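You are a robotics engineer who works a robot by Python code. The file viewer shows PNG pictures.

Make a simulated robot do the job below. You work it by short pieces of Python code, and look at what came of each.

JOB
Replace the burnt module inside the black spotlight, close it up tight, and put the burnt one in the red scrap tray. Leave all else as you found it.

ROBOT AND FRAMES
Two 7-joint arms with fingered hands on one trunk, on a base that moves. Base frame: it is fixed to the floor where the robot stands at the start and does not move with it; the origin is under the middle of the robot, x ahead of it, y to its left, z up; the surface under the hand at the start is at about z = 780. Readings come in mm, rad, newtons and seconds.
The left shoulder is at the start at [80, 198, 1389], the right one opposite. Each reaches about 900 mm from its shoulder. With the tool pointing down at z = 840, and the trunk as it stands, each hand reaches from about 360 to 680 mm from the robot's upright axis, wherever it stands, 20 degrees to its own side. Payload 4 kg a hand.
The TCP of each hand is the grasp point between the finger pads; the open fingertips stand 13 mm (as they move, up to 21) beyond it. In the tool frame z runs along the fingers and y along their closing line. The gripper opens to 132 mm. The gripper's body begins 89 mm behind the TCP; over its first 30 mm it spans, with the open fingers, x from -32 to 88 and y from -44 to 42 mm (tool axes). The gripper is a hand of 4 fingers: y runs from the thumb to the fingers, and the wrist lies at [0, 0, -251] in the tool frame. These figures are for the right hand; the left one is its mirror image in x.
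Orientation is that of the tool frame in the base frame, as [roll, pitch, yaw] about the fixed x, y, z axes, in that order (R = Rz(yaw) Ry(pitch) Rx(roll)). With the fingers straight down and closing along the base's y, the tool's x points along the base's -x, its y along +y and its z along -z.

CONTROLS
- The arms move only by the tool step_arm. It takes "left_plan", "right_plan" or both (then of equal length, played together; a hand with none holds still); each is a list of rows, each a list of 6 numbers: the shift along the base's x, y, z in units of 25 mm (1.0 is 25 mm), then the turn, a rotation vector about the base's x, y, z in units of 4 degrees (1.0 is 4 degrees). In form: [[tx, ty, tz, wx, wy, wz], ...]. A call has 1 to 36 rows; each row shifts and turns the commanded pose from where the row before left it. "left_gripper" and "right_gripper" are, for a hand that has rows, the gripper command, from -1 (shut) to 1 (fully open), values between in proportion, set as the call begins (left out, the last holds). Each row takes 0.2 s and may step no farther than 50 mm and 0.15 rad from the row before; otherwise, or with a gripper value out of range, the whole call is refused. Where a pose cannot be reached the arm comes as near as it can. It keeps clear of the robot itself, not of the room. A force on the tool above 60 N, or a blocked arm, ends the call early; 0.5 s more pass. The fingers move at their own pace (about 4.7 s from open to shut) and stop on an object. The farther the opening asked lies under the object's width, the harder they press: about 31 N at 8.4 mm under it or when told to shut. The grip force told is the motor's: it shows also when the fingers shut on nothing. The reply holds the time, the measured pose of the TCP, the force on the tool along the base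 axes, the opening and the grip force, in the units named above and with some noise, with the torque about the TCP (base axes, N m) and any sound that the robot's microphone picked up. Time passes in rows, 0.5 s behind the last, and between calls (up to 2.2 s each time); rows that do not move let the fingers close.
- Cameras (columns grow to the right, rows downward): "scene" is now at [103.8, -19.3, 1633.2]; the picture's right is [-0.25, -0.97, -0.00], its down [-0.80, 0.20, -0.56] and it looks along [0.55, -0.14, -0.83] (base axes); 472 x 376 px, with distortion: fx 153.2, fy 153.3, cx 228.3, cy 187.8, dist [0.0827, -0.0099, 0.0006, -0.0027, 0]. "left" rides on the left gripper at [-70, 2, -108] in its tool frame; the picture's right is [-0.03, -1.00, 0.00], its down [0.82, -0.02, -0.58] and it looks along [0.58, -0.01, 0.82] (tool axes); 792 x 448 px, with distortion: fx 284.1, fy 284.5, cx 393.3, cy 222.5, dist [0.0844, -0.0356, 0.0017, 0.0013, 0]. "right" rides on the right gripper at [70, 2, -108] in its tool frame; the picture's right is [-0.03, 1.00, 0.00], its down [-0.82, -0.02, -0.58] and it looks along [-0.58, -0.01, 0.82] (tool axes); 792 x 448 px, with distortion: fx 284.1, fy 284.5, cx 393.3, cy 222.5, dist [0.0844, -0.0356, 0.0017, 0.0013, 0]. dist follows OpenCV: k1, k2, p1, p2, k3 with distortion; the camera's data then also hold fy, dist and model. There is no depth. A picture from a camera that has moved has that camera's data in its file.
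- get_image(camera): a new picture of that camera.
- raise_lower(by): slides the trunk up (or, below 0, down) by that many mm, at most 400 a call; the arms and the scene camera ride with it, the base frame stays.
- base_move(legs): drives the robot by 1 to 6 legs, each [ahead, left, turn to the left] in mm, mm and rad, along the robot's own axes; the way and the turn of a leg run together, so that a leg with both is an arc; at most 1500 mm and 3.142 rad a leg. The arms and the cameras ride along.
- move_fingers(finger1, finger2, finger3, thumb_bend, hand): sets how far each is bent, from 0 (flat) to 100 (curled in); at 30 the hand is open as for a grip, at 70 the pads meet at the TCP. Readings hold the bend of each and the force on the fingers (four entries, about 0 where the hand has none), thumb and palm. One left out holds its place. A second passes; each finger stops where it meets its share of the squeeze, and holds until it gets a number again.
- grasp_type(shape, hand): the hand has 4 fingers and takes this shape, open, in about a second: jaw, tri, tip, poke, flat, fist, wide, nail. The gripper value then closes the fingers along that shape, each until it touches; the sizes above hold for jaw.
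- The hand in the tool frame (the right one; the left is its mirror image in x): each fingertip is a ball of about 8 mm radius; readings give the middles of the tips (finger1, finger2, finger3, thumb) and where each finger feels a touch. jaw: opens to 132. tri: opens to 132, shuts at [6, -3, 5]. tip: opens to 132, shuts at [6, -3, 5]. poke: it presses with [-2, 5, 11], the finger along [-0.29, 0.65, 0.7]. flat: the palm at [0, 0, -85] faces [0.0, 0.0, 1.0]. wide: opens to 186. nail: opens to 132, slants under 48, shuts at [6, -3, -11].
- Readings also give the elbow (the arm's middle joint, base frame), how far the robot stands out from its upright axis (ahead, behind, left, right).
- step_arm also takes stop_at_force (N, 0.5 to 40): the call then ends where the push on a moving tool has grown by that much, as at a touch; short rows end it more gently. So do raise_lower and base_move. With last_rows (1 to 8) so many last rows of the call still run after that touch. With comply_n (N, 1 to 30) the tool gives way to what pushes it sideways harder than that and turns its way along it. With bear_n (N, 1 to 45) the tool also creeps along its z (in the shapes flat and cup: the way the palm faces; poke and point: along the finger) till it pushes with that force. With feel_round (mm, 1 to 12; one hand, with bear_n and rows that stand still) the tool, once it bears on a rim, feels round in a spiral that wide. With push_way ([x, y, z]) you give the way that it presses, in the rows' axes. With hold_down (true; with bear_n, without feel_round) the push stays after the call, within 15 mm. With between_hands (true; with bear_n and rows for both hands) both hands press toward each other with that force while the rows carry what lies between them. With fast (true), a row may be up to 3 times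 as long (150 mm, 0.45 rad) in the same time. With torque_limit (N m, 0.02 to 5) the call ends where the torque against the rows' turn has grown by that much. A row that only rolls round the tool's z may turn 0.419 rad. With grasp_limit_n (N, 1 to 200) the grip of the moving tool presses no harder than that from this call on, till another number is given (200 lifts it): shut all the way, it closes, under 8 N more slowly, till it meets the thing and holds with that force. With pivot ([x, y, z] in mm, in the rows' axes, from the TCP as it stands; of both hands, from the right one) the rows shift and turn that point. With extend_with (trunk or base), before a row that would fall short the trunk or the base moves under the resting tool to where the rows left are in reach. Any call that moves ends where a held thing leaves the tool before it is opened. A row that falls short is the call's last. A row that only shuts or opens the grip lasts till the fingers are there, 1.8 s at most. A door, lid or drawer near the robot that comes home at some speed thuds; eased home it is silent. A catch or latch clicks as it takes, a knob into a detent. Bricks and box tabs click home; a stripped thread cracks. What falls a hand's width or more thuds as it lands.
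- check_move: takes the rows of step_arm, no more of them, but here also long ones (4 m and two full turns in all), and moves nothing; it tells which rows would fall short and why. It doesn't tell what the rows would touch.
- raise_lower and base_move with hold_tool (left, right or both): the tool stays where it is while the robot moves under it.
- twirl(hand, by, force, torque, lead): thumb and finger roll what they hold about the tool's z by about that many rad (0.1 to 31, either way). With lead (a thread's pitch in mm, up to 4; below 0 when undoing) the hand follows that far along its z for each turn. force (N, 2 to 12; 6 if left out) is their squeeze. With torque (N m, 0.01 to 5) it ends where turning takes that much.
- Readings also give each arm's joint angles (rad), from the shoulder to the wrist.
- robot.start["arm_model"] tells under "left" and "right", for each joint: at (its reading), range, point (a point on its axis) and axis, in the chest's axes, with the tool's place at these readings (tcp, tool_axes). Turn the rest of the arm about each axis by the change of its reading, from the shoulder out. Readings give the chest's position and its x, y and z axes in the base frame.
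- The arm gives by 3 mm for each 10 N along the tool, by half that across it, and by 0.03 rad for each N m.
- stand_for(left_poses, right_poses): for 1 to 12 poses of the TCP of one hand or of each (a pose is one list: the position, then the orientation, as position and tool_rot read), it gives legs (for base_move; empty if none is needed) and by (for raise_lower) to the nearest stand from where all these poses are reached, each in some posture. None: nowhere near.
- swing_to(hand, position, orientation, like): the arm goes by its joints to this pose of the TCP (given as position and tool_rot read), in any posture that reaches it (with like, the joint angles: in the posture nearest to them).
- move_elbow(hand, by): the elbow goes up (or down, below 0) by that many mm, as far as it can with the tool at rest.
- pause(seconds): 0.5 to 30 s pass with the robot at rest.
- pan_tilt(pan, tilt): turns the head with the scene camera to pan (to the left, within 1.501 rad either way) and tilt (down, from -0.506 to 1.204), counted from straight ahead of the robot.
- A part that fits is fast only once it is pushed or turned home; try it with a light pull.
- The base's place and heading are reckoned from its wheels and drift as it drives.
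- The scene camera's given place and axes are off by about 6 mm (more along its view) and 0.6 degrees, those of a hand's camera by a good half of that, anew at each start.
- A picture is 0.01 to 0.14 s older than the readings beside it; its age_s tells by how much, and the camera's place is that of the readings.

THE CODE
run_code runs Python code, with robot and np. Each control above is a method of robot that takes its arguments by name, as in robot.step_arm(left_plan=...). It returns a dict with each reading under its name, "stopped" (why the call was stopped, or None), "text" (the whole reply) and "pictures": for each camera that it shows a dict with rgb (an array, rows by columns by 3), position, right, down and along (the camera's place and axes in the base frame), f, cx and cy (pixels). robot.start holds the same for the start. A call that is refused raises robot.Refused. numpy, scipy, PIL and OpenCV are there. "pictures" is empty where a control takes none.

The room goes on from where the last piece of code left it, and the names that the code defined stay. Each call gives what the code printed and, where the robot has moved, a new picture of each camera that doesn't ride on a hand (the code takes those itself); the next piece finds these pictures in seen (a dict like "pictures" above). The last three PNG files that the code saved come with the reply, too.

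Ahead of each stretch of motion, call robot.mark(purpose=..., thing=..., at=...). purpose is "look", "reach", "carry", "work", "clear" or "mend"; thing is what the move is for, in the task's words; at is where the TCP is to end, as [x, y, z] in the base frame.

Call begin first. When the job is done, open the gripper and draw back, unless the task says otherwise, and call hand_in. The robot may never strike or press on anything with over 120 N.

Request:
begin()

```text
The code runs in /workdir/runs/start0.
t: 0.0
left_position: [317.7, -10.5, 1015.0]
left_tool_rot: [3.142, 0.001, -3.141]
left_ft_force: [0.3, -0.1, -0.3]
left_torque: [0.0, 0.0, 0.01]
left_opening: 131.8
left_finger_force: 0.1
left_shape: jaw
left_bend: [30.0, 30.0, 30.0, 30.0]
left_finger forces: [0.1, 0.0, 0.0, 0.0, 0.0, 0.0]
left_fingertips: [[-18.5, 73.8, 5.9], [18.3, 74.5, 4.5], [17.3, -72.9, 5.3], [-17.9, -73.9, 4.8]]
left_joint angles: [-0.719, -0.71, 1.426, 1.335, 1.881, 2.824, -2.112]
left_elbow: [97.8, 179.5, 1161.2]
right_position: [295.3, -353.0, 970.4]
right_tool_rot: [3.142, 0.0, -3.141]
right_ft_force: [0.0, 0.5, -0.3]
right_torque: [0.0, 0.01, -0.01]
right_opening: 131.9
right_finger_force: 0.0
right_shape: jaw
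right_bend: [30.0, 30.0, 30.0, 30.0]
right_finger forces: [0.1, 0.0, 0.1, 0.1, 0.1, 0.0]
right_fingertips: [[18.3, 74.7, 5.4], [-17.9, 74.1, 5.4], [-17.8, -74.0, 5.4], [17.5, -74.5, 4.8]]
right_joint angles: [0.625, -0.735, 1.059, 1.717, 1.911, 2.791, -0.284]
right_elbow: [60.0, -185.2, 1120.5]
trunk travel left (down, up): [-798.0, 42.0]
robot x, y, heading: [1.9, -0.7, -0.002]
stands out: [413.0, 275.0, 353.0, 435.0]
chest position: [0.8, -1.4, 1388.8]
chest axes: [[1.0, 0.0, -0.0008], [0.0, 1.0, 0.0005], [0.0008, -0.0005, 1.0]]
head pan, tilt: [-0.248, 0.972]
at 0 s; pictures: scene
```

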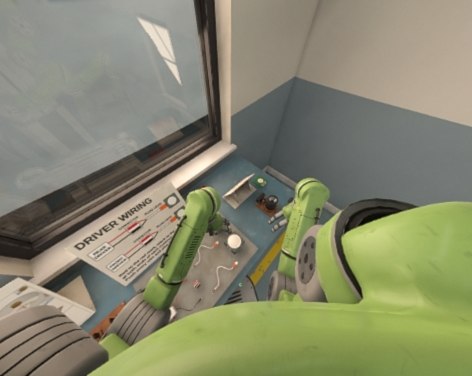

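```python
from PIL import Image
import cv2
print(robot.start.keys())
print(robot.start['arm_model'])
def save(p,name,scale=1,crop=None):
    im=Image.fromarray(p['rgb'] if isinstance(p,dict) else p)
    if crop: im=im.crop(crop)
    im=im.resize((int(im.width*scale),int(im.height*scale)),Image.LANCZOS)
    im.save(name)
P={}
for c in ['scene','left','right']:
    r=robot.get_image(camera=c)
    P[c]=r['pictures'][c]
    print({k:v for k,v in P[c].items() if k!='rgb'})
save(P['scene'],'s.png',3)
save(P['left'],'l.png',2)
save(P['right'],'r.png',2)
```

```text
dict_keys(['stopped', 'text', 't', 'left_position', 'left_tool_rot', 'left_ft_force', 'left_torque', 'left_opening', 'left_finger_force', 'left_shape', 'left_bend', 'left_finger forces', 'left_fingertips', 'left_joint angles', 'left_elbow', 'right_position', 'right_tool_rot', 'right_ft_force', 'right_torque', 'right_opening', 'right_finger_force', 'right_shape', 'right_bend', 'right_finger forces', 'right_fingertips', 'right_joint angles', 'right_elbow', 'trunk travel left (down, up)', 'robot x, y, heading', 'stands out', 'chest position', 'chest axes', 'head pan, tilt', 'pictures', 'arm_model'])
{'left': {'at': [-0.71995, -0.70948, 1.42506, 1.33553, 1.88077, 2.82394, -2.11185], 'range': [[-1.8675, 1.8675], [-1.15192, 2.16421], [-0.45379, 1.65806], [0.03491, 2.56563], [-2.86234, 2.86234], [-2.86234, 2.86234], [-3.00197, 3.00197]], 'point': [[78.8, 198.3, 100.1], [78.9, 198.3, 0.1], [-3.2, 270.3, -127.4], [100.1, 179.7, -230.4], [177.7, 111.7, -217.1], [316.0, -9.6, -121.1], [316.1, -9.6, -191.1]], 'axis': [[-0.0008, 0.0005, 1.0], [-0.6593, -0.7519, -0.0001], [-0.6593, -0.7519, -0.0001], [-0.6593, -0.7519, -0.0001], [-0.6664, 0.5844, -0.463], [-0.4463, 0.7426, 0.4994], [-0.0008, 0.0005, 1.0]], 'slides': [False, False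, False, False, False, False, False], 'tcp': [316.2, -9.7, -372.4], 'tool_axes': [[-1.0, 0.0001, -0.0008], [0.0001, 1.0, -0.0005], [0.0008, -0.0005, -1.0]]}, 'right': {'at': [0.62518, -0.73426, 1.05907, 1.71758, 1.91079, 2.79131, -0.28501], 'range': [[-1.8675, 1.8675], [-1.15192, 2.16421], [-0.45379, 1.65806], [0.03491, 2.56563], [-2.86234, 2.86234], [-2.86234, 2.86234], [-3.00197, 3.00197]], 'point': [[78.8, -196.7, 100.4], [78.9, -196.8, 0.3], [-12.2, -131.0, -124.5], [59.1, -182.4, -272.0], [142.8, -242.9, -259.7], [292.7, -351.0, -165.2], [292.7, -351.1, -235.2]], 'axis': [[0.0008, -0.0005, -1.0], [-0.5852, -0.8109, 0.0], [-0.5852, -0.8109, 0.0], [-0.5852, -0.8109, 0.0], [0.722, -0.521, 0.4552], [0.8315, -0.2439, -0.4992], [0.001, -0.0007, -1.0]], 'slides': [False, False, False, False, False, False, False], 'tcp': [292.9, -351.2, -416.6], 'tool_axes': [[-1.0, 0.0, -0.001], [0.0, 1.0, -0.0007], [0.001, -0.0007, -1.0]]}}
{'position': array([ 103.8,  -19.3, 1633.2]), 'right': array([-2.461e-01, -9.693e-01, -3.000e-04]), 'down': array([-0.8009,  0.2035, -0.5632]), 'along': array([ 0.5459, -0.1383, -0.8263]), 'f': 153.2, 'cx': 228.3, 'cy': 187.8, 'fy': 153.3, 'dist': array([ 0.0827, -0.0099,  0.0006, -0.0027,  0.    ]), 'model': 'radial', 'age_s': 0.119}
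{'position': array([ 387.7,   -9.4, 1122.4]), 'right': array([ 0.0265, -0.9997, -0.0013]), 'down': array([-0.8165, -0.0223,  0.5769]), 'along': array([-0.5767, -0.0142, -0.8168]), 'f': 284.1, 'cx': 393.3, 'cy': 222.5, 'fy': 284.5, 'dist': array([ 0.0844, -0.0356,  0.0017,  0.0013,  0.    ]), 'model': 'radial', 'age_s': 0.107}
{'position': array([ 223.1, -350.3, 1079.3]), 'right': array([2.650e-02, 9.997e-01, 5.000e-04]), 'down': array([ 0.817 , -0.0219,  0.5763]), 'along': array([ 0.5761, -0.0149, -0.8173]), 'f': 284.1, 'cx': 393.3, 'cy': 222.5, 'fy': 284.5, 'dist': array([ 0.0844, -0.0356,  0.0017,  0.0013,  0.    ]), 'model': 'radial', 'age_s': 0.112}
at 0 s; pictures: s.png, l.png, r.png
```

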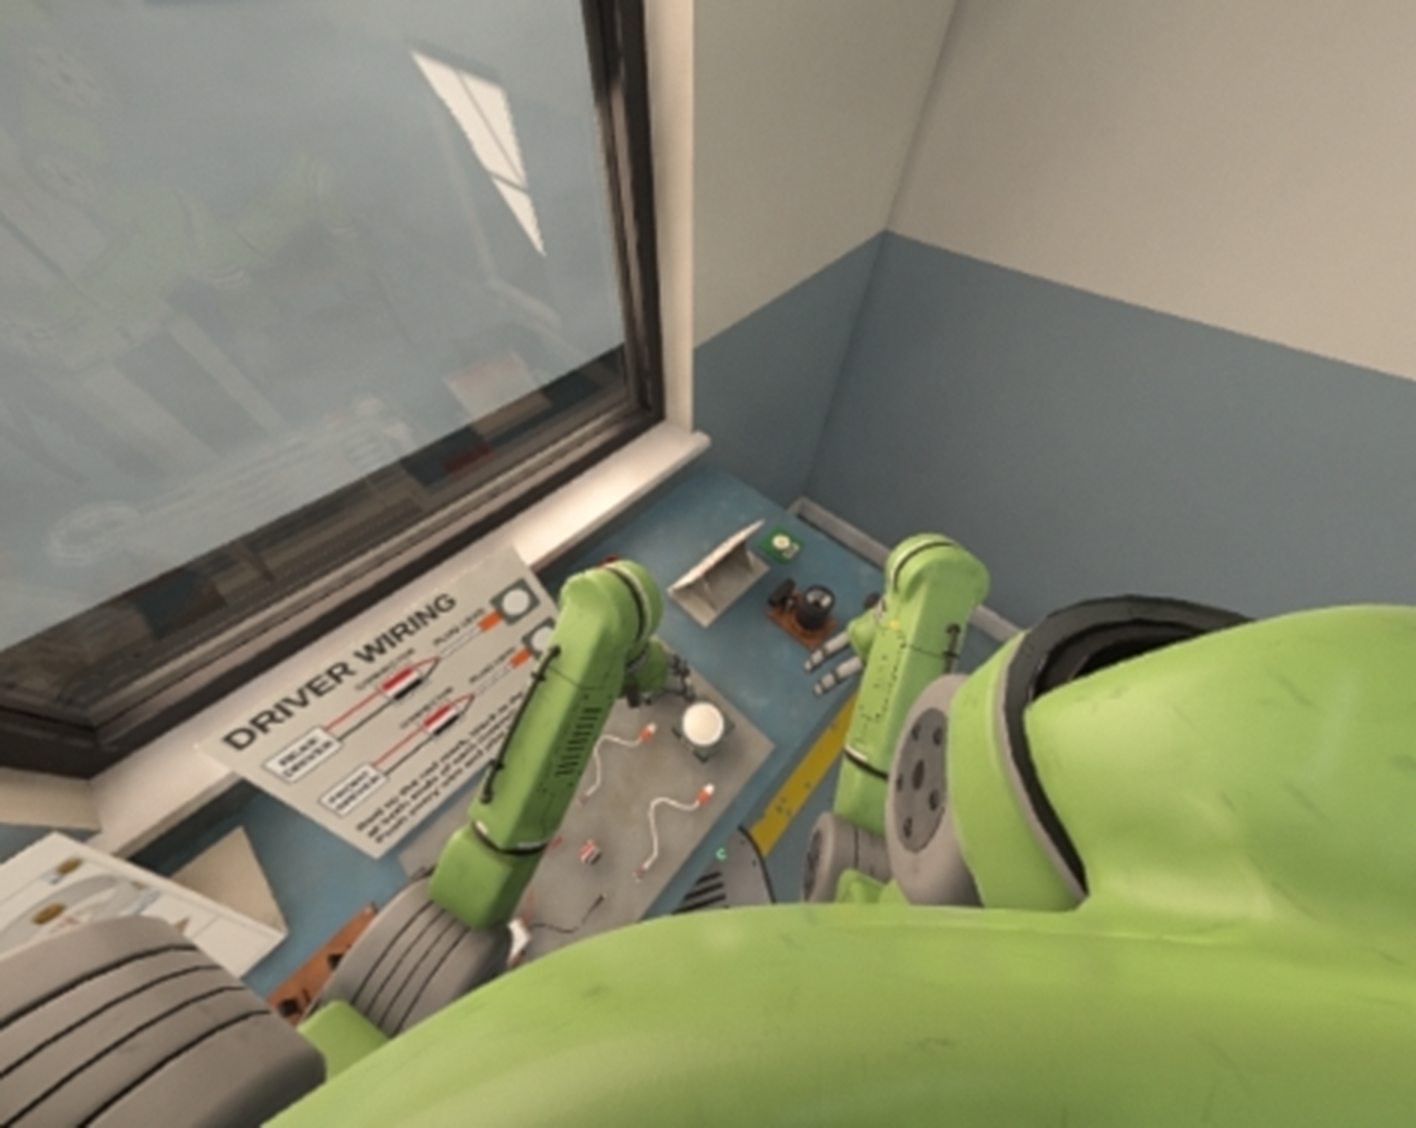

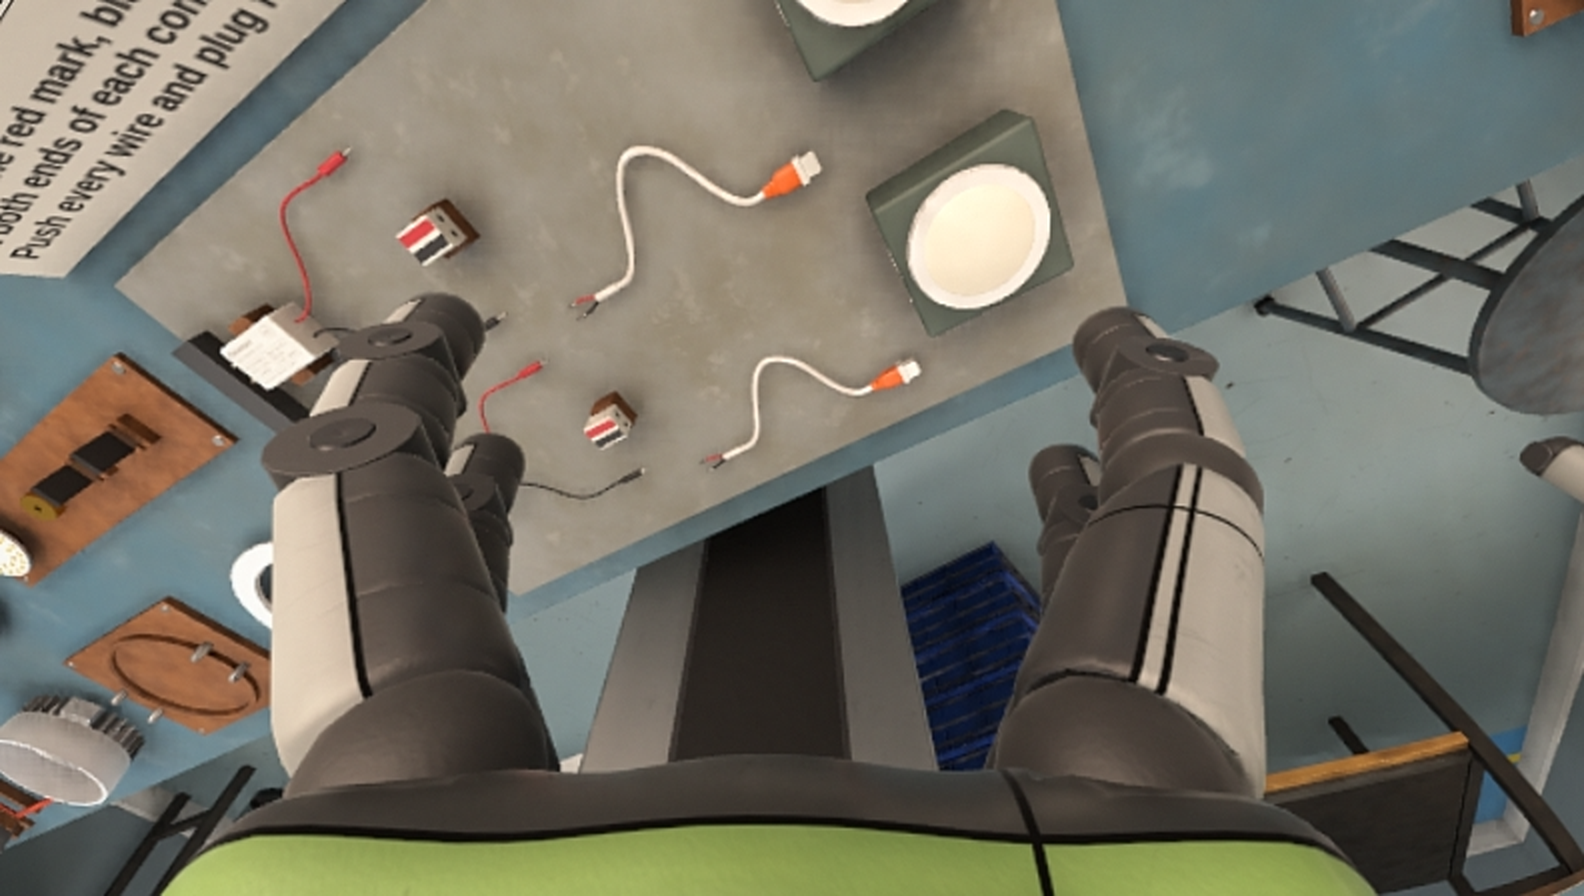

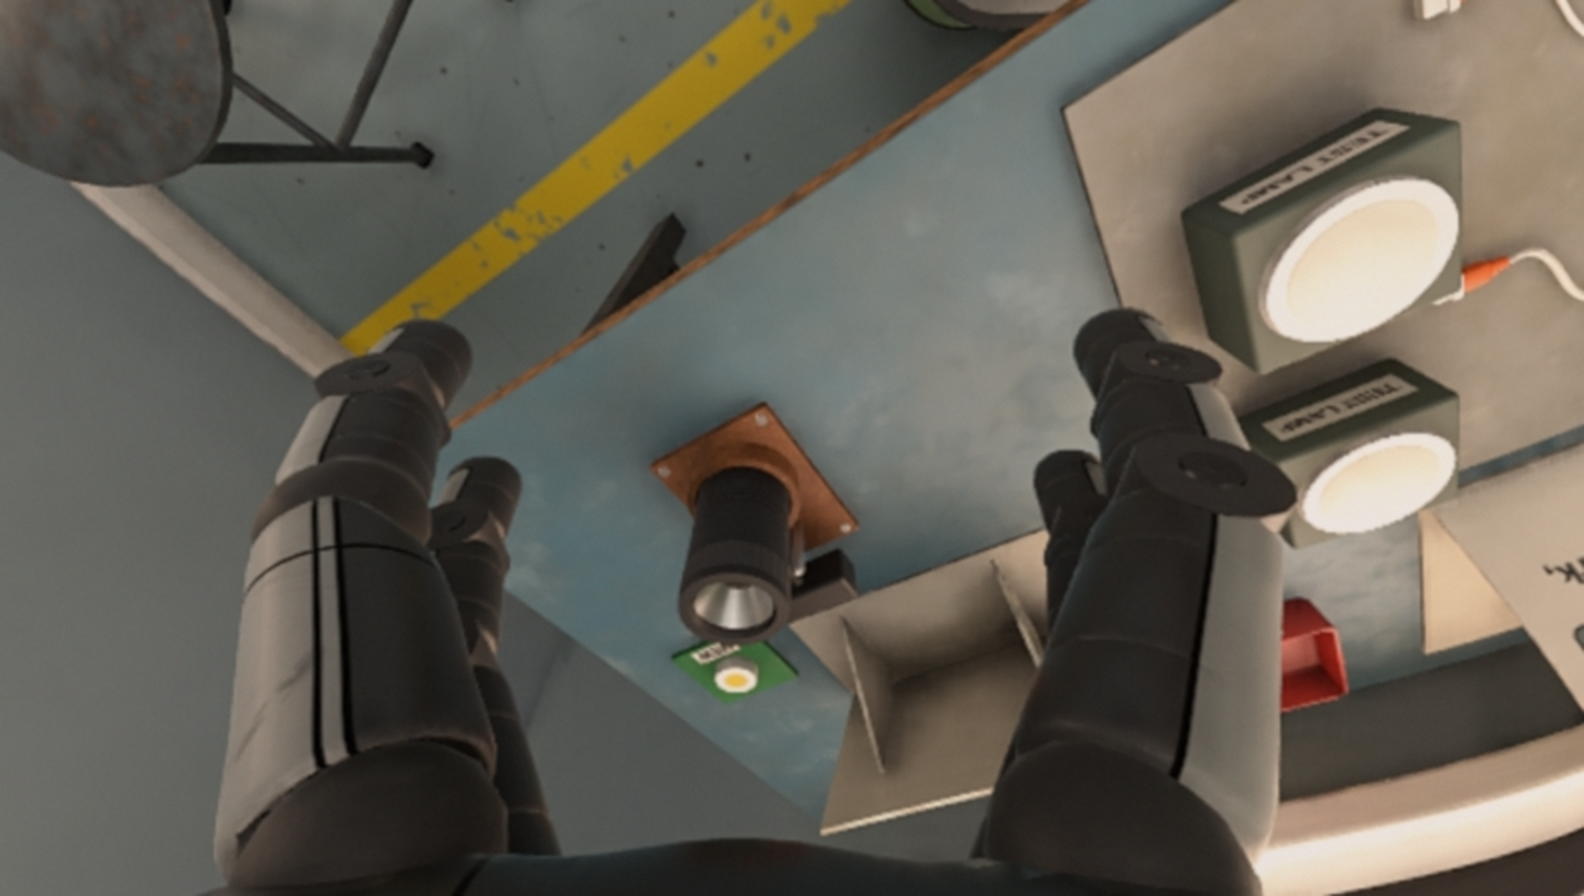

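```python
from scipy.spatial.transform import Rotation as Rot
def K(p): return np.array([[p['f'],0,p['cx']],[0,p.get('fy',p['f']),p['cy']],[0,0,1.]])
def ray(p,u,v):
    x,y=cv2.undistortPointsIter(np.array([[[u,v]]],float),K(p),np.array(p['dist'],float),None,None,(cv2.TERM_CRITERIA_COUNT|cv2.TERM_CRITERIA_EPS,100,1e-9))[0,0]
    d=x*np.array(p['right'])+y*np.array(p['down'])+np.array(p['along'])
    return np.array(p['position'],float),d/np.linalg.norm(d)
def onz(p,u,v,z):
    o,d=ray(p,u,v); return o+d*(z-o[2])/d[2]
def proj(p,X):
    X=np.atleast_2d(np.array(X,float))-p['position']
    c=np.stack([X@p['right'],X@p['down'],X@p['along']],1)
    uv,_=cv2.projectPoints(c,np.zeros(3),np.zeros(3),K(p),np.array(p['dist'],float))
    return uv[:,0]
def tri(obs):
    A=np.zeros((3,3));b=np.zeros(3);rs=[]
    for p,u,v in obs:
        o,d=ray(p,u,v);M=np.eye(3)-np.outer(d,d);A+=M;b+=M@o;rs.append((o,M))
    X=np.linalg.solve(A,b)
    return X,[round(float(np.linalg.norm(M@(X-o))),1) for o,M in rs]
def ortho(p,x0,x1,y0,y1,z,s=2):
    # top view: up = +x, left = +y
    xs=np.arange(x1,x0,-1/s);ys=np.arange(y1,y0,-1/s)
    X,Y=np.meshgrid(xs,ys,indexing='ij')
    pts=np.stack([X.ravel(),Y.ravel(),np.full(X.size,z)],1)
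    uv=proj(p,pts).reshape(X.shape+(2,)).astype(np.float32)
    return cv2.remap(p['rgb'],uv[...,0],uv[...,1],cv2.INTER_CUBIC)
np.set_printoptions(precision=1,suppress=True)
save(P['scene'],'s.png',10,(190,160,310,260))
im=Image.fromarray(P['right']['rgb']).crop((300,180,560,440)).resize((1300,1300),Image.LANCZOS); im.save('r.png')
print('spot top',tri([(P['scene'],818/3,597/3),(P['right'],734/2,606/2)]))
print('new',tri([(P['scene'],783/3,543/3),(P['right'],736/2,680/2)]))
print('lamp',tri([(P['scene'],703/3,722/3),(P['right'],1360/2,260/2),(P['left'],979/2,236/2)]))
for n,(u,v) in dict(c1=(765,403),c2=(652,466),c3=(858,527),e1=(452,425),e2=(1085,0),side=(510,595),side2=(820,810),mat=(1063,108),tray=(1310,660)).items():
    print(n,onz(P['right'],u/2,v/2,780))
```

```text
spot top (array([ 474.7, -380.9,  868.9]), [6.4, 6.4])
new (array([ 663.9, -398.9,  790.8]), [7.3, 7.3])
lamp (array([ 311. , -106.1,  825.7]), [2.4, 1.7, 2.3])
c1 [ 402.3 -368.2  780. ]
c2 [ 448.5 -444.9  780. ]
c3 [ 507.  -306.7  780. ]
e1 [ 413.3 -561.2  780. ]
e2 [ 217.4 -229.7  780. ]
side [ 569.3 -572.8  780. ]
side2 [ 931.8 -332.   780. ]
mat [ 254.5 -228.5  780. ]
tray [660.5  67.8 780. ]
at 0 s; pictures: s.png, r.png
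```

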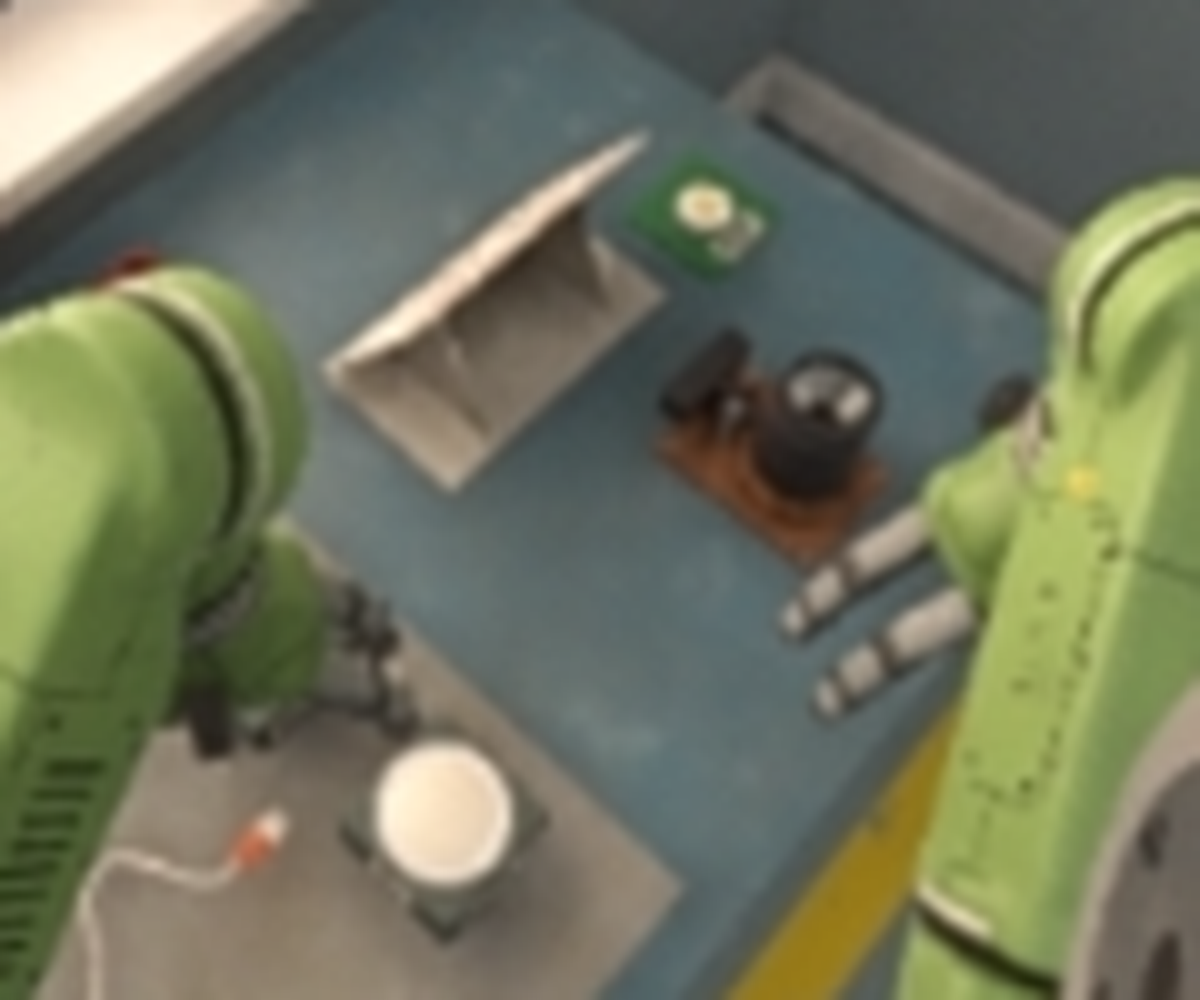

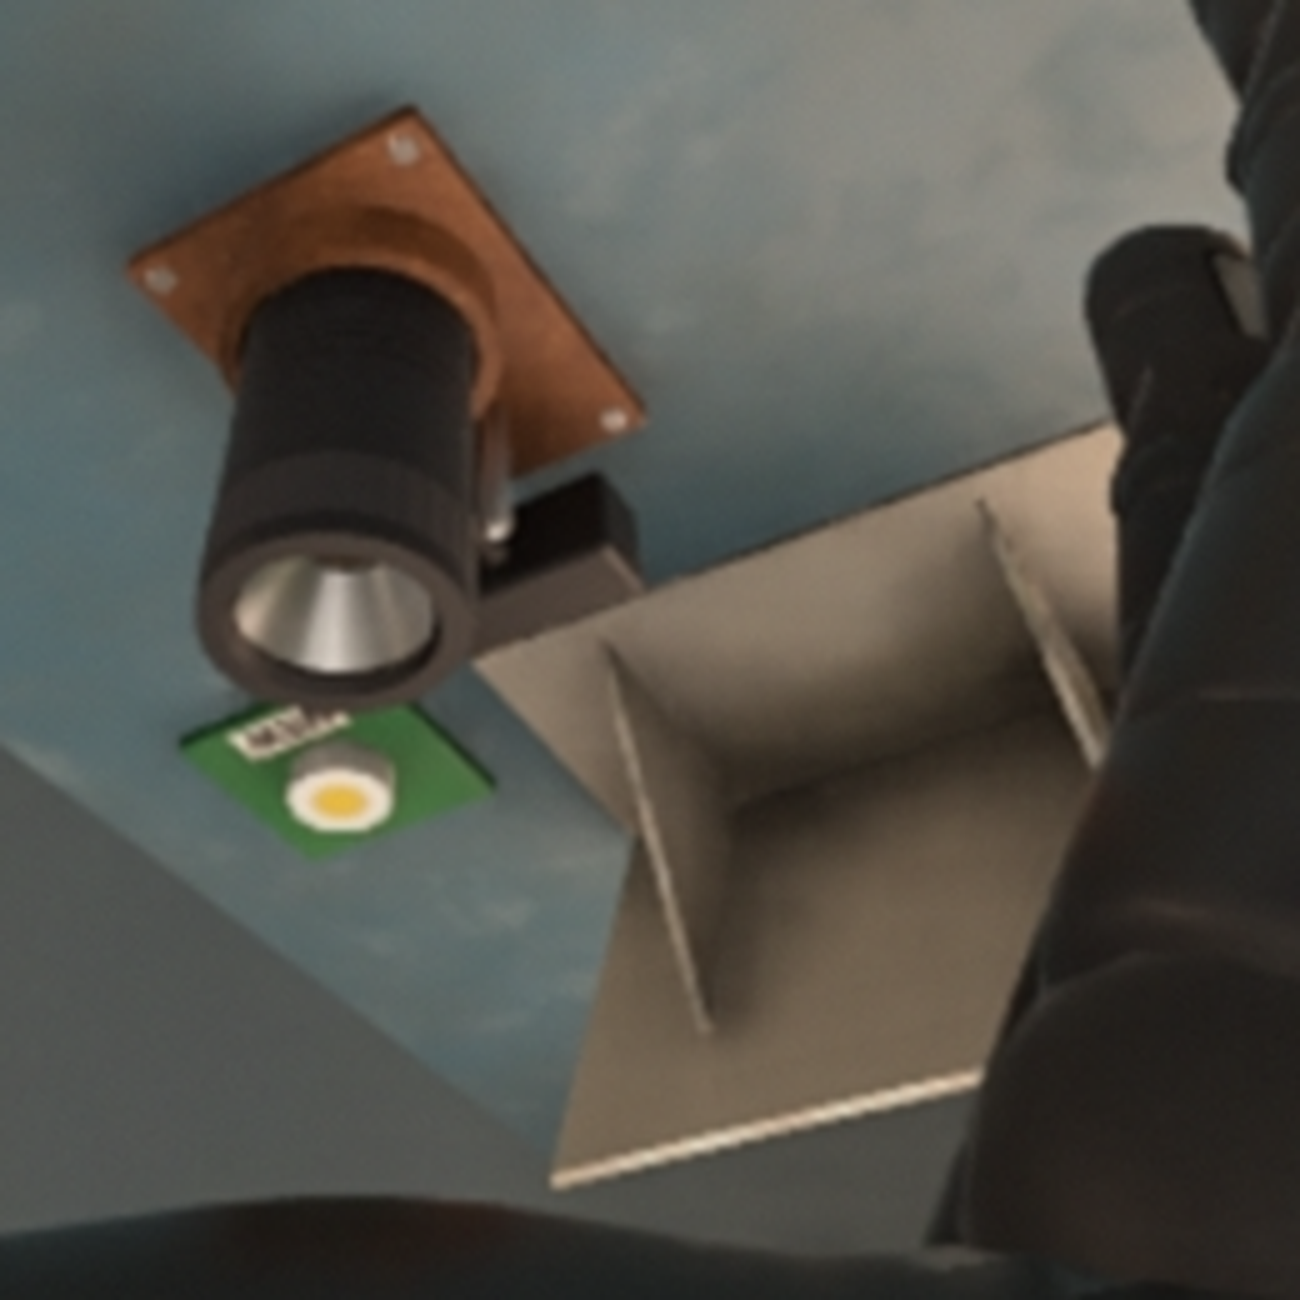

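```python
def grid(img,x0,x1,y0,y1,s,step=100):
    img=img.copy()
    for x in range(int(np.ceil(x0/step))*step,int(x1)+1,step):
        r=int((x1-x)*s); cv2.line(img,(0,r),(img.shape[1],r),(0,255,255),1); cv2.putText(img,str(x),(2,r-2),0,0.5,(255,255,0),1)
    for y in range(int(np.ceil(y0/step))*step,int(y1)+1,step):
        c=int((y1-y)*s); cv2.line(img,(c,0),(c,img.shape[0]),(0,255,255),1); cv2.putText(img,str(y),(c+2,14),0,0.5,(255,255,0),1)
    return img
b=(100,1050,-700,350)
save(grid(ortho(P['scene'],*b,780,1.2),*b,1.2),'a.png')
save(grid(ortho(P['right'],*b,780,1.2),*b,1.2),'b.png')
S=P['scene'];R0=P['right']
def sc(u,v): return (S,190+u/10-.5,160+v/10-.5)
def rc(u,v): return (R0,300+u/5-.5,180+v/5-.5)
print('screen top corner',tri([sc(648,130),rc(553,1186)]))
print('screen base corner',tri([sc(667,295),rc(472,660)]))
print('plate',tri([sc(650,450),rc(650,422)]))
print('spot',tri([sc(828,397),rc(335,620)]))
print('mod',tri([sc(704,205),rc(340,800)]))
print('pad',tri([sc(782,210),rc(178,744)]),tri([sc(622,218),rc(497,788)]),tri([sc(690,150),rc(315,862)]))
```

```text
screen top corner (array([ 662. , -333.2,  903.2]), [7.6, 7.6])
screen base corner (array([ 627.8, -354.5,  761.9]), [7.2, 7.2])
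plate (array([ 517.5, -300.1,  763. ]), [6.0, 6.0])
spot (array([ 475.2, -380.3,  868.1]), [7.9, 7.9])
mod (array([ 683.9, -401.7,  776.5]), [8.1, 8.1])
pad (array([ 677.4, -461.5,  758.1]), [7.7, 7.7]) (array([ 696.3, -346.3,  764.4]), [8.0, 8.0]) (array([ 742.1, -416. ,  764.1]), [8.7, 8.7])
at 0 s; pictures: a.png, b.png
```

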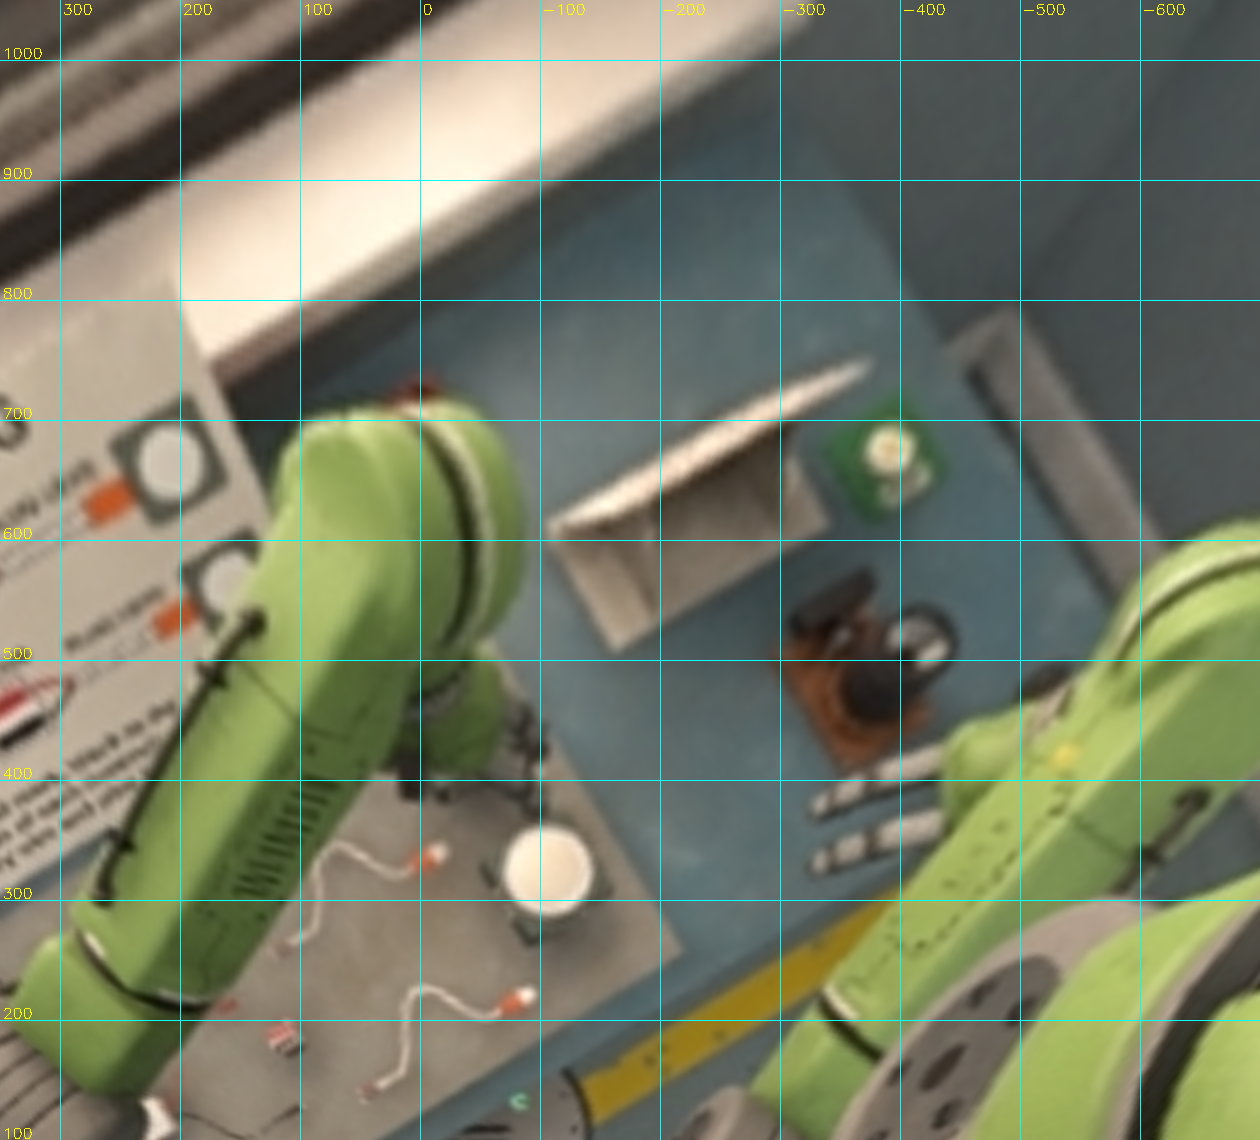

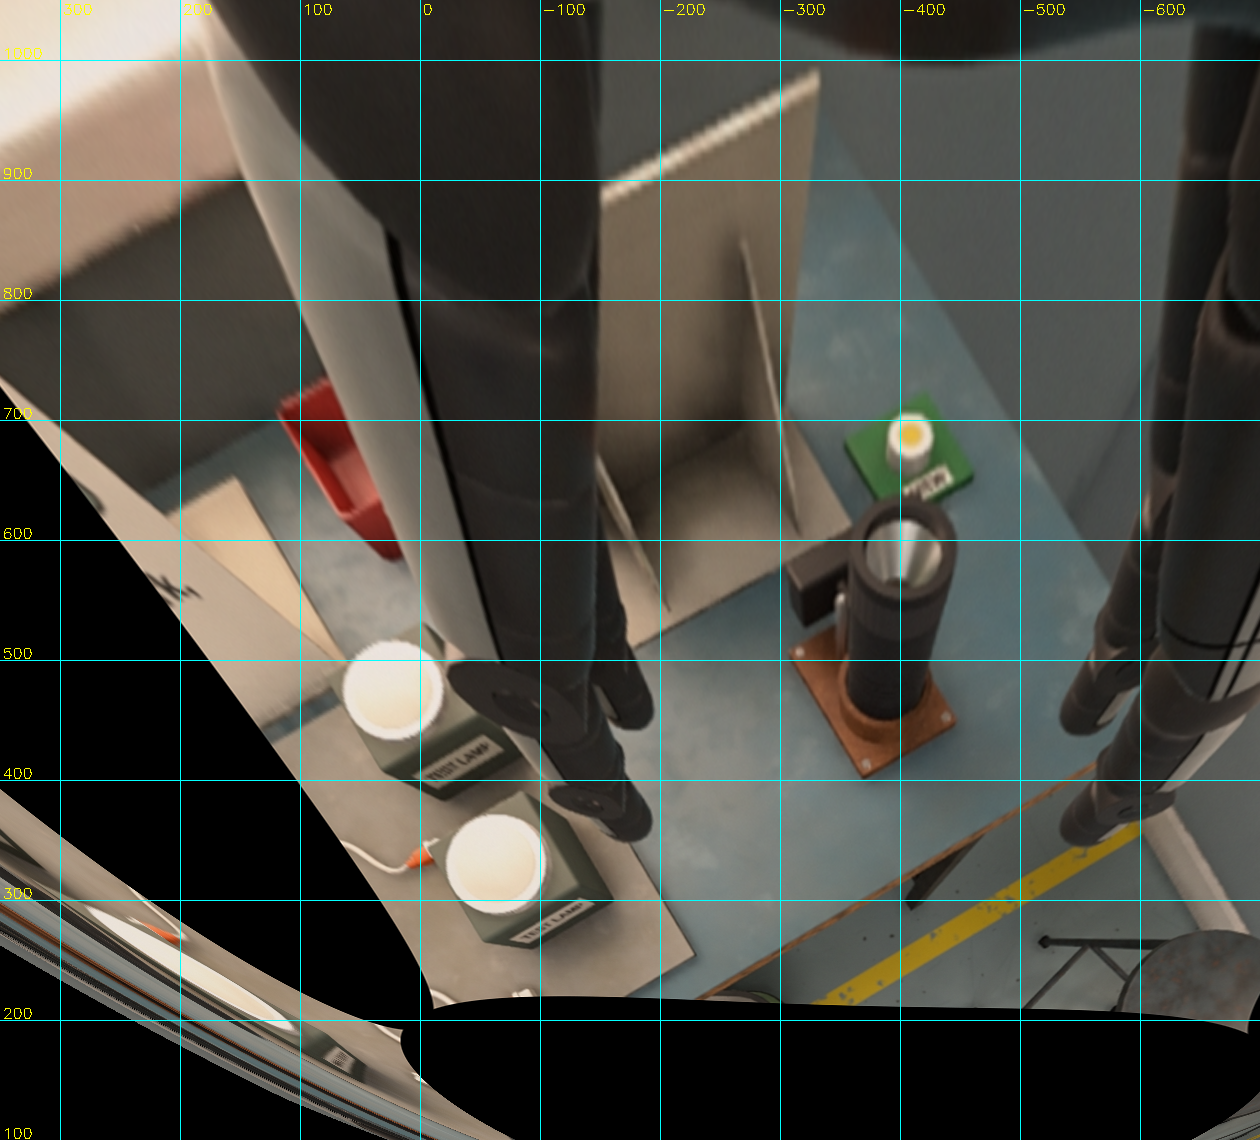

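```python
def pose(x,y,z,yawdeg): return [x,y,z,np.pi,0,float((np.radians(yawdeg)+np.pi+np.pi)%(2*np.pi)-np.pi)]
for nm,ps in dict(spot=[pose(470,-388,840,0),pose(470,-388,960,0)],
   mod=[pose(675,-400,795,0),pose(675,-400,930,0)],
   tray=[pose(640,20,810,0),pose(640,20,950,0)],
   park=[pose(400,-260,790,0),pose(520,-500,790,0)],
   all=[pose(470,-388,840,0),pose(470,-388,960,0),pose(675,-400,795,0),pose(675,-400,930,0),pose(640,20,810,0),pose(640,20,950,0),pose(400,-260,790,0),pose(520,-500,790,0)]).items():
    r=robot.stand_for(right_poses=ps); print(nm,r['text'])
for tgt,yaw in [((470,-388,960),-170),((675,-400,795),0),((640,20,810),0),((640,20,950),0),((400,-260,790),0),((520,-500,790),0)]:
    d=(np.array(tgt)-np.array(robot.start['right_position']))/25
    r=robot.check_move(right_plan=[list(d/4)+[0,0,yaw/16]]*4); print(tgt,r['text'])
```

```text
spot legs: []
by: -100.0
mod legs: [[75.0, -75.0, 0.0], [0.0, 0.0, 0.262]]
by: -200.0
tray legs: [[75.0, 0.0, 0.0], [0.0, 0.0, 0.262]]
by: -200.0
park legs: [[75.0, -75.0, 0.0]]
by: -100.0
all legs: [[75.0, -225.0, 0.0], [0.0, 0.0, 1.047]]
by: 0.0
(470, -388, 960) every row is in reach
right fingertips at the last pose, as now bent (base frame): [[499.0, -457.0, 956.0], [464.0, -463.0, 956.0], [438.0, -317.0, 956.0], [473.0, -311.0, 956.0]]
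(675, -400, 795) right hand would fall short: row 4 (row 4: the arm is stretched; short by 68.0 mm and 0.0 rad; the last pose is in reach with the trunk moved by -200.0 mm; with extend_with the robot looks for a place from which the rows are in reach)
right fingertips at the last pose, as now bent (base frame): [[655.0, -325.0, 791.0], [691.0, -325.0, 791.0], [691.0, -473.0, 791.0], [655.0, -473.0, 791.0]]
(640, 20, 810) right hand would fall short: row 4 (row 4: the arm is stretched; short by 40.0 mm and 0.0 rad; the last pose is in reach with the trunk moved by -150.0 mm; with extend_with the robot looks for a place from which the rows are in reach)
right fingertips at the last pose, as now bent (base frame): [[620.0, 95.0, 806.0], [656.0, 95.0, 806.0], [656.0, -53.0, 806.0], [620.0, -53.0, 806.0]]
(640, 20, 950) every row is in reach
right fingertips at the last pose, as now bent (base frame): [[620.0, 95.0, 946.0], [656.0, 95.0, 946.0], [656.0, -53.0, 946.0], [620.0, -53.0, 946.0]]
(400, -260, 790) every row is in reach
right fingertips at the last pose, as now bent (base frame): [[380.0, -185.0, 786.0], [416.0, -185.0, 786.0], [416.0, -333.0, 786.0], [380.0, -333.0, 786.0]]
(520, -500, 790) every row is in reach
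right fingertips at the last pose, as now bent (base frame): [[500.0, -425.0, 786.0], [536.0, -425.0, 786.0], [536.0, -573.0, 786.0], [500.0, -573.0, 786.0]]
at 0 s; pictures: scene
```

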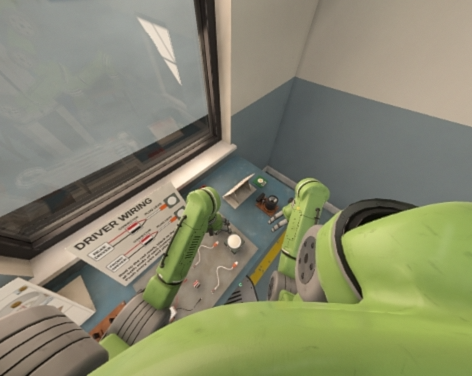

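```python
from scipy.optimize import least_squares
AM=robot.start['arm_model']
def fk(h,q,chest=np.array([0.8,-1.4,1388.8])):
    m=AM[h];R=np.eye(3);t=np.zeros(3);pts=[]
    for i in range(7):
        p=np.array(m['point'][i]);a=np.array(m['axis'][i]);a=a/np.linalg.norm(a)
        pts.append(R@p+t+chest)
        Ri=Rot.from_rotvec(a*(q[i]-m['at'][i])).as_matrix()
        t=R@(p-Ri@p)+t;R=R@Ri
    return R@np.array(m['tcp'])+t+chest,R@np.array(m['tool_axes']).T,np.array(pts)
def Rdown(yaw): return Rot.from_euler('xyz',[np.pi,0,np.pi+np.radians(yaw)]).as_matrix()
def ik(h,pos,R,q0,dz=0,dxy=(0,0)):
    rg=np.array(AM[h]['range']);ch=np.array([0.8+dxy[0],-1.4+dxy[1],1388.8+dz])
    def f(q):
        p,Rq,_=fk(h,q,ch)
        return np.r_[p-pos,300*Rot.from_matrix(Rq@R.T).as_rotvec(),0.3*(q-q0)]
    s=least_squares(f,np.clip(q0,rg[:,0]+1e-3,rg[:,1]-1e-3),bounds=(rg[:,0],rg[:,1]))
    return s.x,np.linalg.norm(s.fun[:6]),fk(h,s.x,ch)[2]
q0=np.array(robot.start['right_joint angles'])
np.set_printoptions(precision=2,suppress=True,linewidth=160)
for dz in [0,-100,-150,-200,-250]:
    print('dz',dz)
    for t in [(470,-388,840),(470,-388,980),(675,-400,795),(675,-400,930),(640,20,810),(640,20,980),(560,-200,980),(400,-260,790),(520,-500,790)]:
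        q,e,pts=ik('right',np.array(t,float),Rdown(0),q0,dz); print('  ',t,q,round(e,1),pts[3].round())
    q,e,pts=ik('left',np.array(robot.start['left_position']),Rdown(0),np.array(robot.start['left_joint angles']),dz); print('  L',q,round(e,1),pts[3].round())
```

```text
dz 0
   (470, -388, 840) [0.45 0.05 0.49 1.13 2.45 2.06 0.42] 0.0 [ 194. -254. 1096.]
   (470, -388, 980) [ 0.45 -0.    0.79  1.24  1.95  2.75 -0.07] 0.0 [ 210. -261. 1129.]
   (675, -400, 795) [ 0.33  1.05 -0.21  0.33  2.8   1.25  0.9 ] 56.3 [ 359. -293. 1221.]
   (675, -400, 930) [ 0.33  1.25 -0.21  0.33  2.67  1.6   0.77] 11.8 [ 385. -302. 1282.]
   (640, 20, 810) [-0.37  1.06 -0.21  0.33  2.77  1.32  1.57] 30.7 [ 356.  -91. 1223.]
   (640, 20, 980) [-0.37  0.89  0.14  0.66  2.43  2.09  1.23] 0.0 [ 354.  -91. 1230.]
   (560, -200, 980) [0.   0.25 0.57 1.18 2.02 2.66 0.45] 0.0 [ 268. -199. 1137.]
   (400, -260, 790) [ 0.19 -0.31  0.52  1.37  2.52  1.93  0.75] 0.0 [ 100. -202. 1073.]
   (520, -500, 790) [0.6  0.73 0.01 0.53 2.7  1.51 0.53] 0.0 [ 288. -341. 1165.]
  L [-0.72 -0.71  1.42  1.34  1.88  2.82 -2.11] 0.0 [ 101.  178. 1158.]
dz -100
   (470, -388, 840) [0.45 0.02 0.66 1.26 2.13 2.53 0.11] 0.0 [ 203. -258. 1014.]
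   (470, -388, 980) [ 0.45 -0.14  1.48  0.72  1.84  2.86 -0.18] 0.0 [ 213. -263. 1120.]
   (675, -400, 795) [ 0.33  1.19 -0.21  0.33  2.7   1.51  0.8 ] 21.2 [ 379. -300. 1165.]
   (675, -400, 930) [0.33 1.14 0.02 0.5  2.45 2.06 0.55] 0.0 [ 384. -301. 1187.]
   (640, 20, 810) [-0.37  1.04 -0.07  0.45  2.62  1.72  1.42] 0.0 [ 363.  -88. 1140.]
   (640, 20, 980) [-0.37  0.93  0.24  0.76  2.15  2.51  0.95] 0.0 [ 362.  -88. 1156.]
   (560, -200, 980) [0.   0.13 1.21 0.72 1.85 2.86 0.27] 0.0 [ 274. -199. 1120.]
   (400, -260, 790) [ 0.19 -0.36  0.66  1.59  2.23  2.41  0.46] 0.0 [ 104. -203.  982.]
   (520, -500, 790) [0.6  0.49 0.33 0.83 2.47 2.03 0.29] 0.0 [ 267. -326. 1053.]
  L [-0.72 -0.86  1.66  1.37  1.84  2.86 -2.15] 47.7 [  94.  184. 1088.]
dz -150
   (470, -388, 840) [ 0.45 -0.01  0.84  1.22  1.9   2.8  -0.12] 0.0 [ 211. -262.  984.]
   (470, -388, 980) [ 0.45 -0.08  1.66  0.49  1.84  2.86 -0.18] 11.4 [ 219. -266. 1110.]
   (675, -400, 795) [ 0.33  1.27 -0.21  0.33  2.65  1.64  0.75] 8.2 [ 387. -302. 1139.]
   (675, -400, 930) [0.33 1.14 0.1  0.56 2.33 2.25 0.43] 0.0 [ 386. -302. 1148.]
   (640, 20, 810) [-0.37  0.91  0.1   0.62  2.48  2.    1.28] 0.0 [ 354.  -91. 1078.]
   (640, 20, 980) [-0.37  0.99  0.25  0.78  1.95  2.75  0.75] 0.0 [ 370.  -85. 1129.]
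   (560, -200, 980) [0.   0.17 1.46 0.43 1.85 2.86 0.27] 0.0 [ 274. -199. 1120.]
   (400, -260, 790) [ 0.19 -0.37  0.76  1.63  1.97  2.72  0.21] 0.0 [ 115. -205.  941.]
   (520, -500, 790) [0.6  0.47 0.42 0.91 2.34 2.24 0.17] 0.0 [ 268. -327. 1010.]
  L [-0.72 -0.9   1.66  1.5   1.84  2.86 -2.15] 83.2 [  88.  190. 1037.]
dz -200
   (470, -388, 840) [ 0.45 -0.11  1.22  0.95  1.84  2.86 -0.18] 0.0 [ 213. -263.  980.]
   (470, -388, 980) [ 0.45  0.19  1.66  0.21  1.84  2.86 -0.18] 38.4 [ 244. -278. 1104.]
   (675, -400, 795) [ 0.33  1.21 -0.09  0.42  2.55  1.87  0.65] 0.0 [ 387. -302. 1091.]
   (675, -400, 930) [0.33 1.19 0.13 0.57 2.22 2.42 0.32] 0.0 [ 390. -303. 1120.]
   (640, 20, 810) [-0.37  0.89  0.18  0.7   2.35  2.22  1.15] 0.0 [ 355.  -91. 1035.]
   (640, 20, 980) [-0.37  1.03  0.42  0.6   1.85  2.86  0.65] 0.0 [ 373.  -84. 1120.]
   (560, -200, 980) [0.   0.29 1.63 0.14 1.85 2.86 0.27] 0.0 [ 274. -199. 1120.]
   (400, -260, 790) [ 0.19 -0.54  1.16  1.44  1.85  2.86  0.08] 0.0 [ 119. -206.  930.]
   (520, -500, 790) [0.6  0.47 0.5  0.95 2.18 2.46 0.01] 0.0 [ 273. -331.  973.]
  L [-0.72 -0.94  1.66  1.62  1.84  2.86 -2.15] 118.0 [ 82. 195. 987.]
dz -250
   (470, -388, 840) [ 0.45 -0.14  1.54  0.66  1.84  2.86 -0.18] 0.0 [ 213. -263.  980.]
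   (470, -388, 980) [ 0.45  0.38  1.66  0.03  1.84  2.86 -0.18] 55.8 [ 256. -284. 1092.]
   (675, -400, 795) [0.33 1.13 0.05 0.53 2.41 2.12 0.51] 0.0 [ 384. -301. 1039.]
   (675, -400, 930) [0.33 1.28 0.13 0.55 2.11 2.56 0.21] 0.0 [ 395. -305. 1099.]
   (640, 20, 810) [-0.37  0.91  0.23  0.75  2.21  2.43  1.01] 0.0 [360. -89. 999.]
   (640, 20, 980) [-0.37  1.13  0.54  0.39  1.85  2.86  0.65] 0.0 [ 373.  -84. 1120.]
   (560, -200, 980) [0.   0.41 1.66 0.03 1.85 2.86 0.27] 18.7 [ 277. -199. 1097.]
   (400, -260, 790) [ 0.19 -0.72  1.57  1.21  1.85  2.86  0.08] 0.0 [ 119. -206.  930.]
   (520, -500, 790) [ 0.6   0.48  0.61  0.93  1.99  2.7  -0.18] 0.0 [ 280. -335.  944.]
  L [-0.72 -0.97  1.66  1.74  1.84  2.86 -2.15] 152.5 [ 77. 199. 937.]
at 0 s; pictures: none, as the robot has not moved
```

```python
L0=P['left']
print('bench foot',onz(R0,675/2,215/2,0),onz(R0,590/2,325/2,0))
print('stool foot',onz(R0,425/2,155/2,0),'seat',onz(R0,230/2,90/2,500))
print('crate',onz(L0,990/2,545/2,0),onz(L0,905/2,590/2,0),onz(L0,990/2,545/2,200))
print('wall base',onz(R0,345/2,350/2,0),onz(R0,160/2,190/2,0),onz(S,795/3,513/3,0))
print('chassis',onz(R0,910/2,5/2,150),onz(S,745/3,830/3,250),onz(S,775/3,900/3,250))
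for uv in [(637,570),(873,468),(583,765),(935,765)]:
    o,d=ray(L0,uv[0]/2,uv[1]/2); print('col',[ (o+d*(x-o[0])/d[0]).round() for x in (-80,-150)])
print('card bottom',onz(L0,65/2,277/2,785),onz(L0,340/2,0,785))
th=0.53;sh=np.array([51,-86])
Rb=Rot.from_euler('z',-th).as_matrix()
for t in [(470,-388,840),(470,-388,980),(675,-400,795),(675,-400,930),(640,20,810),(640,20,980),(560,-200,980),(400,-260,790),(450,-230,790),(520,-500,790)]:
    p=Rb@(np.array(t,float)-np.r_[sh,0])
    q,e,pts=ik('right',p,Rdown(0),q0,0); print('  ',t,p.round(),q,round(e,1),pts[3].round())
```

```text
bench foot [ 475.34 -556.55    0.  ] [ 679.28 -756.14    0.  ]
stool foot [ 376.7  -956.92    0.  ] seat [ 253.99 -818.6   500.  ]
crate [-721.09 -589.68    0.  ] [-911.02 -387.01    0.  ] [-523.52 -486.28  200.  ]
wall base [  724.83 -1253.82     0.  ] [  421.63 -1425.15     0.  ] [1330.65 -856.13    0.  ]
chassis [ 201.48 -193.7   150.  ] [ 179.04 -197.9   250.  ] [  31.7  -222.06  250.  ]
col [array([-80., 139., 698.]), array([-150.,  161.,  634.])]
col [array([ -80., -138.,  509.]), array([-150., -157.,  418.])]
col [array([-80., 137., 895.]), array([-150.,  158.,  861.])]
col [array([ -80., -138.,  891.]), array([-150., -157.,  857.])]
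card bottom [258.55 408.53 785.  ] [391.93 194.79 785.  ]
   (470, -388, 840) [ 209. -472.  840.] [ 1.13 -0.47  0.68  1.5   2.41  2.12 -0.29] 0.0 [  78. -194. 1083.]
   (470, -388, 980) [ 209. -472.  980.] [ 1.13 -0.67  1.21  1.48  1.98  2.72 -0.72] 0.0 [  85. -209. 1132.]
   (675, -400, 795) [ 380. -586.  795.] [0.91 0.38 0.27 0.79 2.61 1.73 0.13] 0.0 [ 198. -350. 1121.]
   (675, -400, 930) [ 380. -586.  930.] [ 0.91  0.24  0.56  1.03  2.28  2.33 -0.2 ] 0.0 [ 194. -346. 1136.]
   (640, 20, 810) [ 562. -206.  810.] [0.02 0.32 0.3  0.9  2.56 1.83 0.98] 0.0 [ 259. -201. 1114.]
   (640, 20, 980) [ 562. -206.  980.] [0.02 0.25 0.57 1.18 2.03 2.66 0.44] 0.0 [ 269. -201. 1138.]
   (560, -200, 980) [ 382. -356.  980.] [ 0.48 -0.44  1.05  1.45  1.86  2.85 -0.19] 0.0 [ 128. -223. 1121.]
   (400, -260, 790) [ 213. -327.  790.] [ 0.77 -0.78  0.58  1.71  2.57  1.82  0.23] 0.0 [  -4. -117. 1098.]
   (450, -230, 790) [ 271. -326.  790.] [ 0.59 -0.64  0.58  1.61  2.54  1.88  0.38] 0.0 [  18. -157. 1084.]
   (520, -500, 790) [ 195. -594.  790.] [ 1.29  0.    0.47  1.06  2.55  1.86 -0.31] 0.0 [ 110. -303. 1088.]
at 0 s; pictures: none, as the robot has not moved
```

```python
LAST={}
def upd(r):
    global LAST
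    if 'right_position' in r: LAST=r
    return r
def show(r):
    upd(r)
    print('t',r['t'],'stopped',r['stopped'],'pos',r['right_position'],'rot',r['right_tool_rot'],'F',r['right_ft_force'],'T',r['right_torque'],'open',r['right_opening'],'grip',r['right_finger_force'],'ff',r['right_finger forces'],'q',r['right_joint angles'],'chest',r['chest position'])
    for k in r:
        if k not in robot.start and k not in('pictures',): print('   ',k,r[k])
SH=[]
def snap(cam='right'):
    r=robot.get_image(camera=cam);p=r['pictures'][cam];p['read']={k:v for k,v in r.items() if k!='pictures'};p['last']={k:v for k,v in LAST.items() if k!='pictures'};SH.append(p);print('snap',len(SH)-1,p['position']);return p
robot.mark(purpose='reach',thing='black spotlight (square up to the bench)',at=[476,-255,970])
r=robot.base_move(legs=[[19,-105,0.52]]);print(r['text']);upd(r)
p=snap();save(p,'r.png',2)
pl=snap('left');save(pl,'l.png',1.5)
print(p['read'].keys())
```

```text
t: 2.0
left_position: [325.4, 51.3, 1014.7]
left_tool_rot: [-3.141, -0.002, -2.627]
left_ft_force: [-0.1, 0.0, 0.0]
left_torque: [-0.04, 0.03, 0.0]
left_opening: 131.8
left_finger_force: 0.0
left_shape: jaw
left_bend: [30.0, 30.0, 30.0, 30.0]
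left_finger forces: [0.0, 0.0, 0.0, 0.0, 0.0, 0.0]
left_fingertips: [[-18.5, 73.8, 5.9], [18.3, 74.5, 4.5], [17.3, -72.9, 5.3], [-17.9, -73.9, 4.8]]
left_joint angles: [-0.721, -0.709, 1.424, 1.333, 1.881, 2.824, -2.11]
left_elbow: [45.4, 111.6, 1156.3]
right_position: [474.6, -257.3, 972.3]
right_tool_rot: [3.14, -0.002, -2.627]
right_ft_force: [0.0, 0.3, -0.1]
right_torque: [0.01, 0.02, 0.0]
right_opening: 131.9
right_finger_force: 0.1
right_shape: jaw
right_bend: [30.0, 30.0, 30.0, 30.0]
right_finger forces: [0.1, 0.0, 0.1, 0.0, 0.0, 0.0]
right_fingertips: [[18.3, 74.7, 5.4], [-17.9, 74.1, 5.4], [-17.8, -74.0, 5.4], [17.5, -74.5, 4.8]]
right_joint angles: [0.627, -0.735, 1.063, 1.714, 1.909, 2.793, -0.288]
right_elbow: [187.8, -228.2, 1118.7]
trunk travel left (down, up): [-798.0, 42.0]
robot x, y, heading: [45.9, -94.8, 0.512]
stands out: [412.0, 275.0, 354.0, 434.0]
chest position: [45.0, -95.1, 1387.9]
chest axes: [[0.8707, 0.4918, -0.0005], [-0.4918, 0.8707, -0.0005], [0.0002, 0.0007, 1.0]]
head pan, tilt: [-0.248, 0.972]
snap 0 [ 411.9 -290.1 1080.5]
snap 1 [ 386.7   86.5 1121.1]
dict_keys(['stopped', 'text', 'taken'])
at 2 s; pictures: scene, r.png, l.png
```

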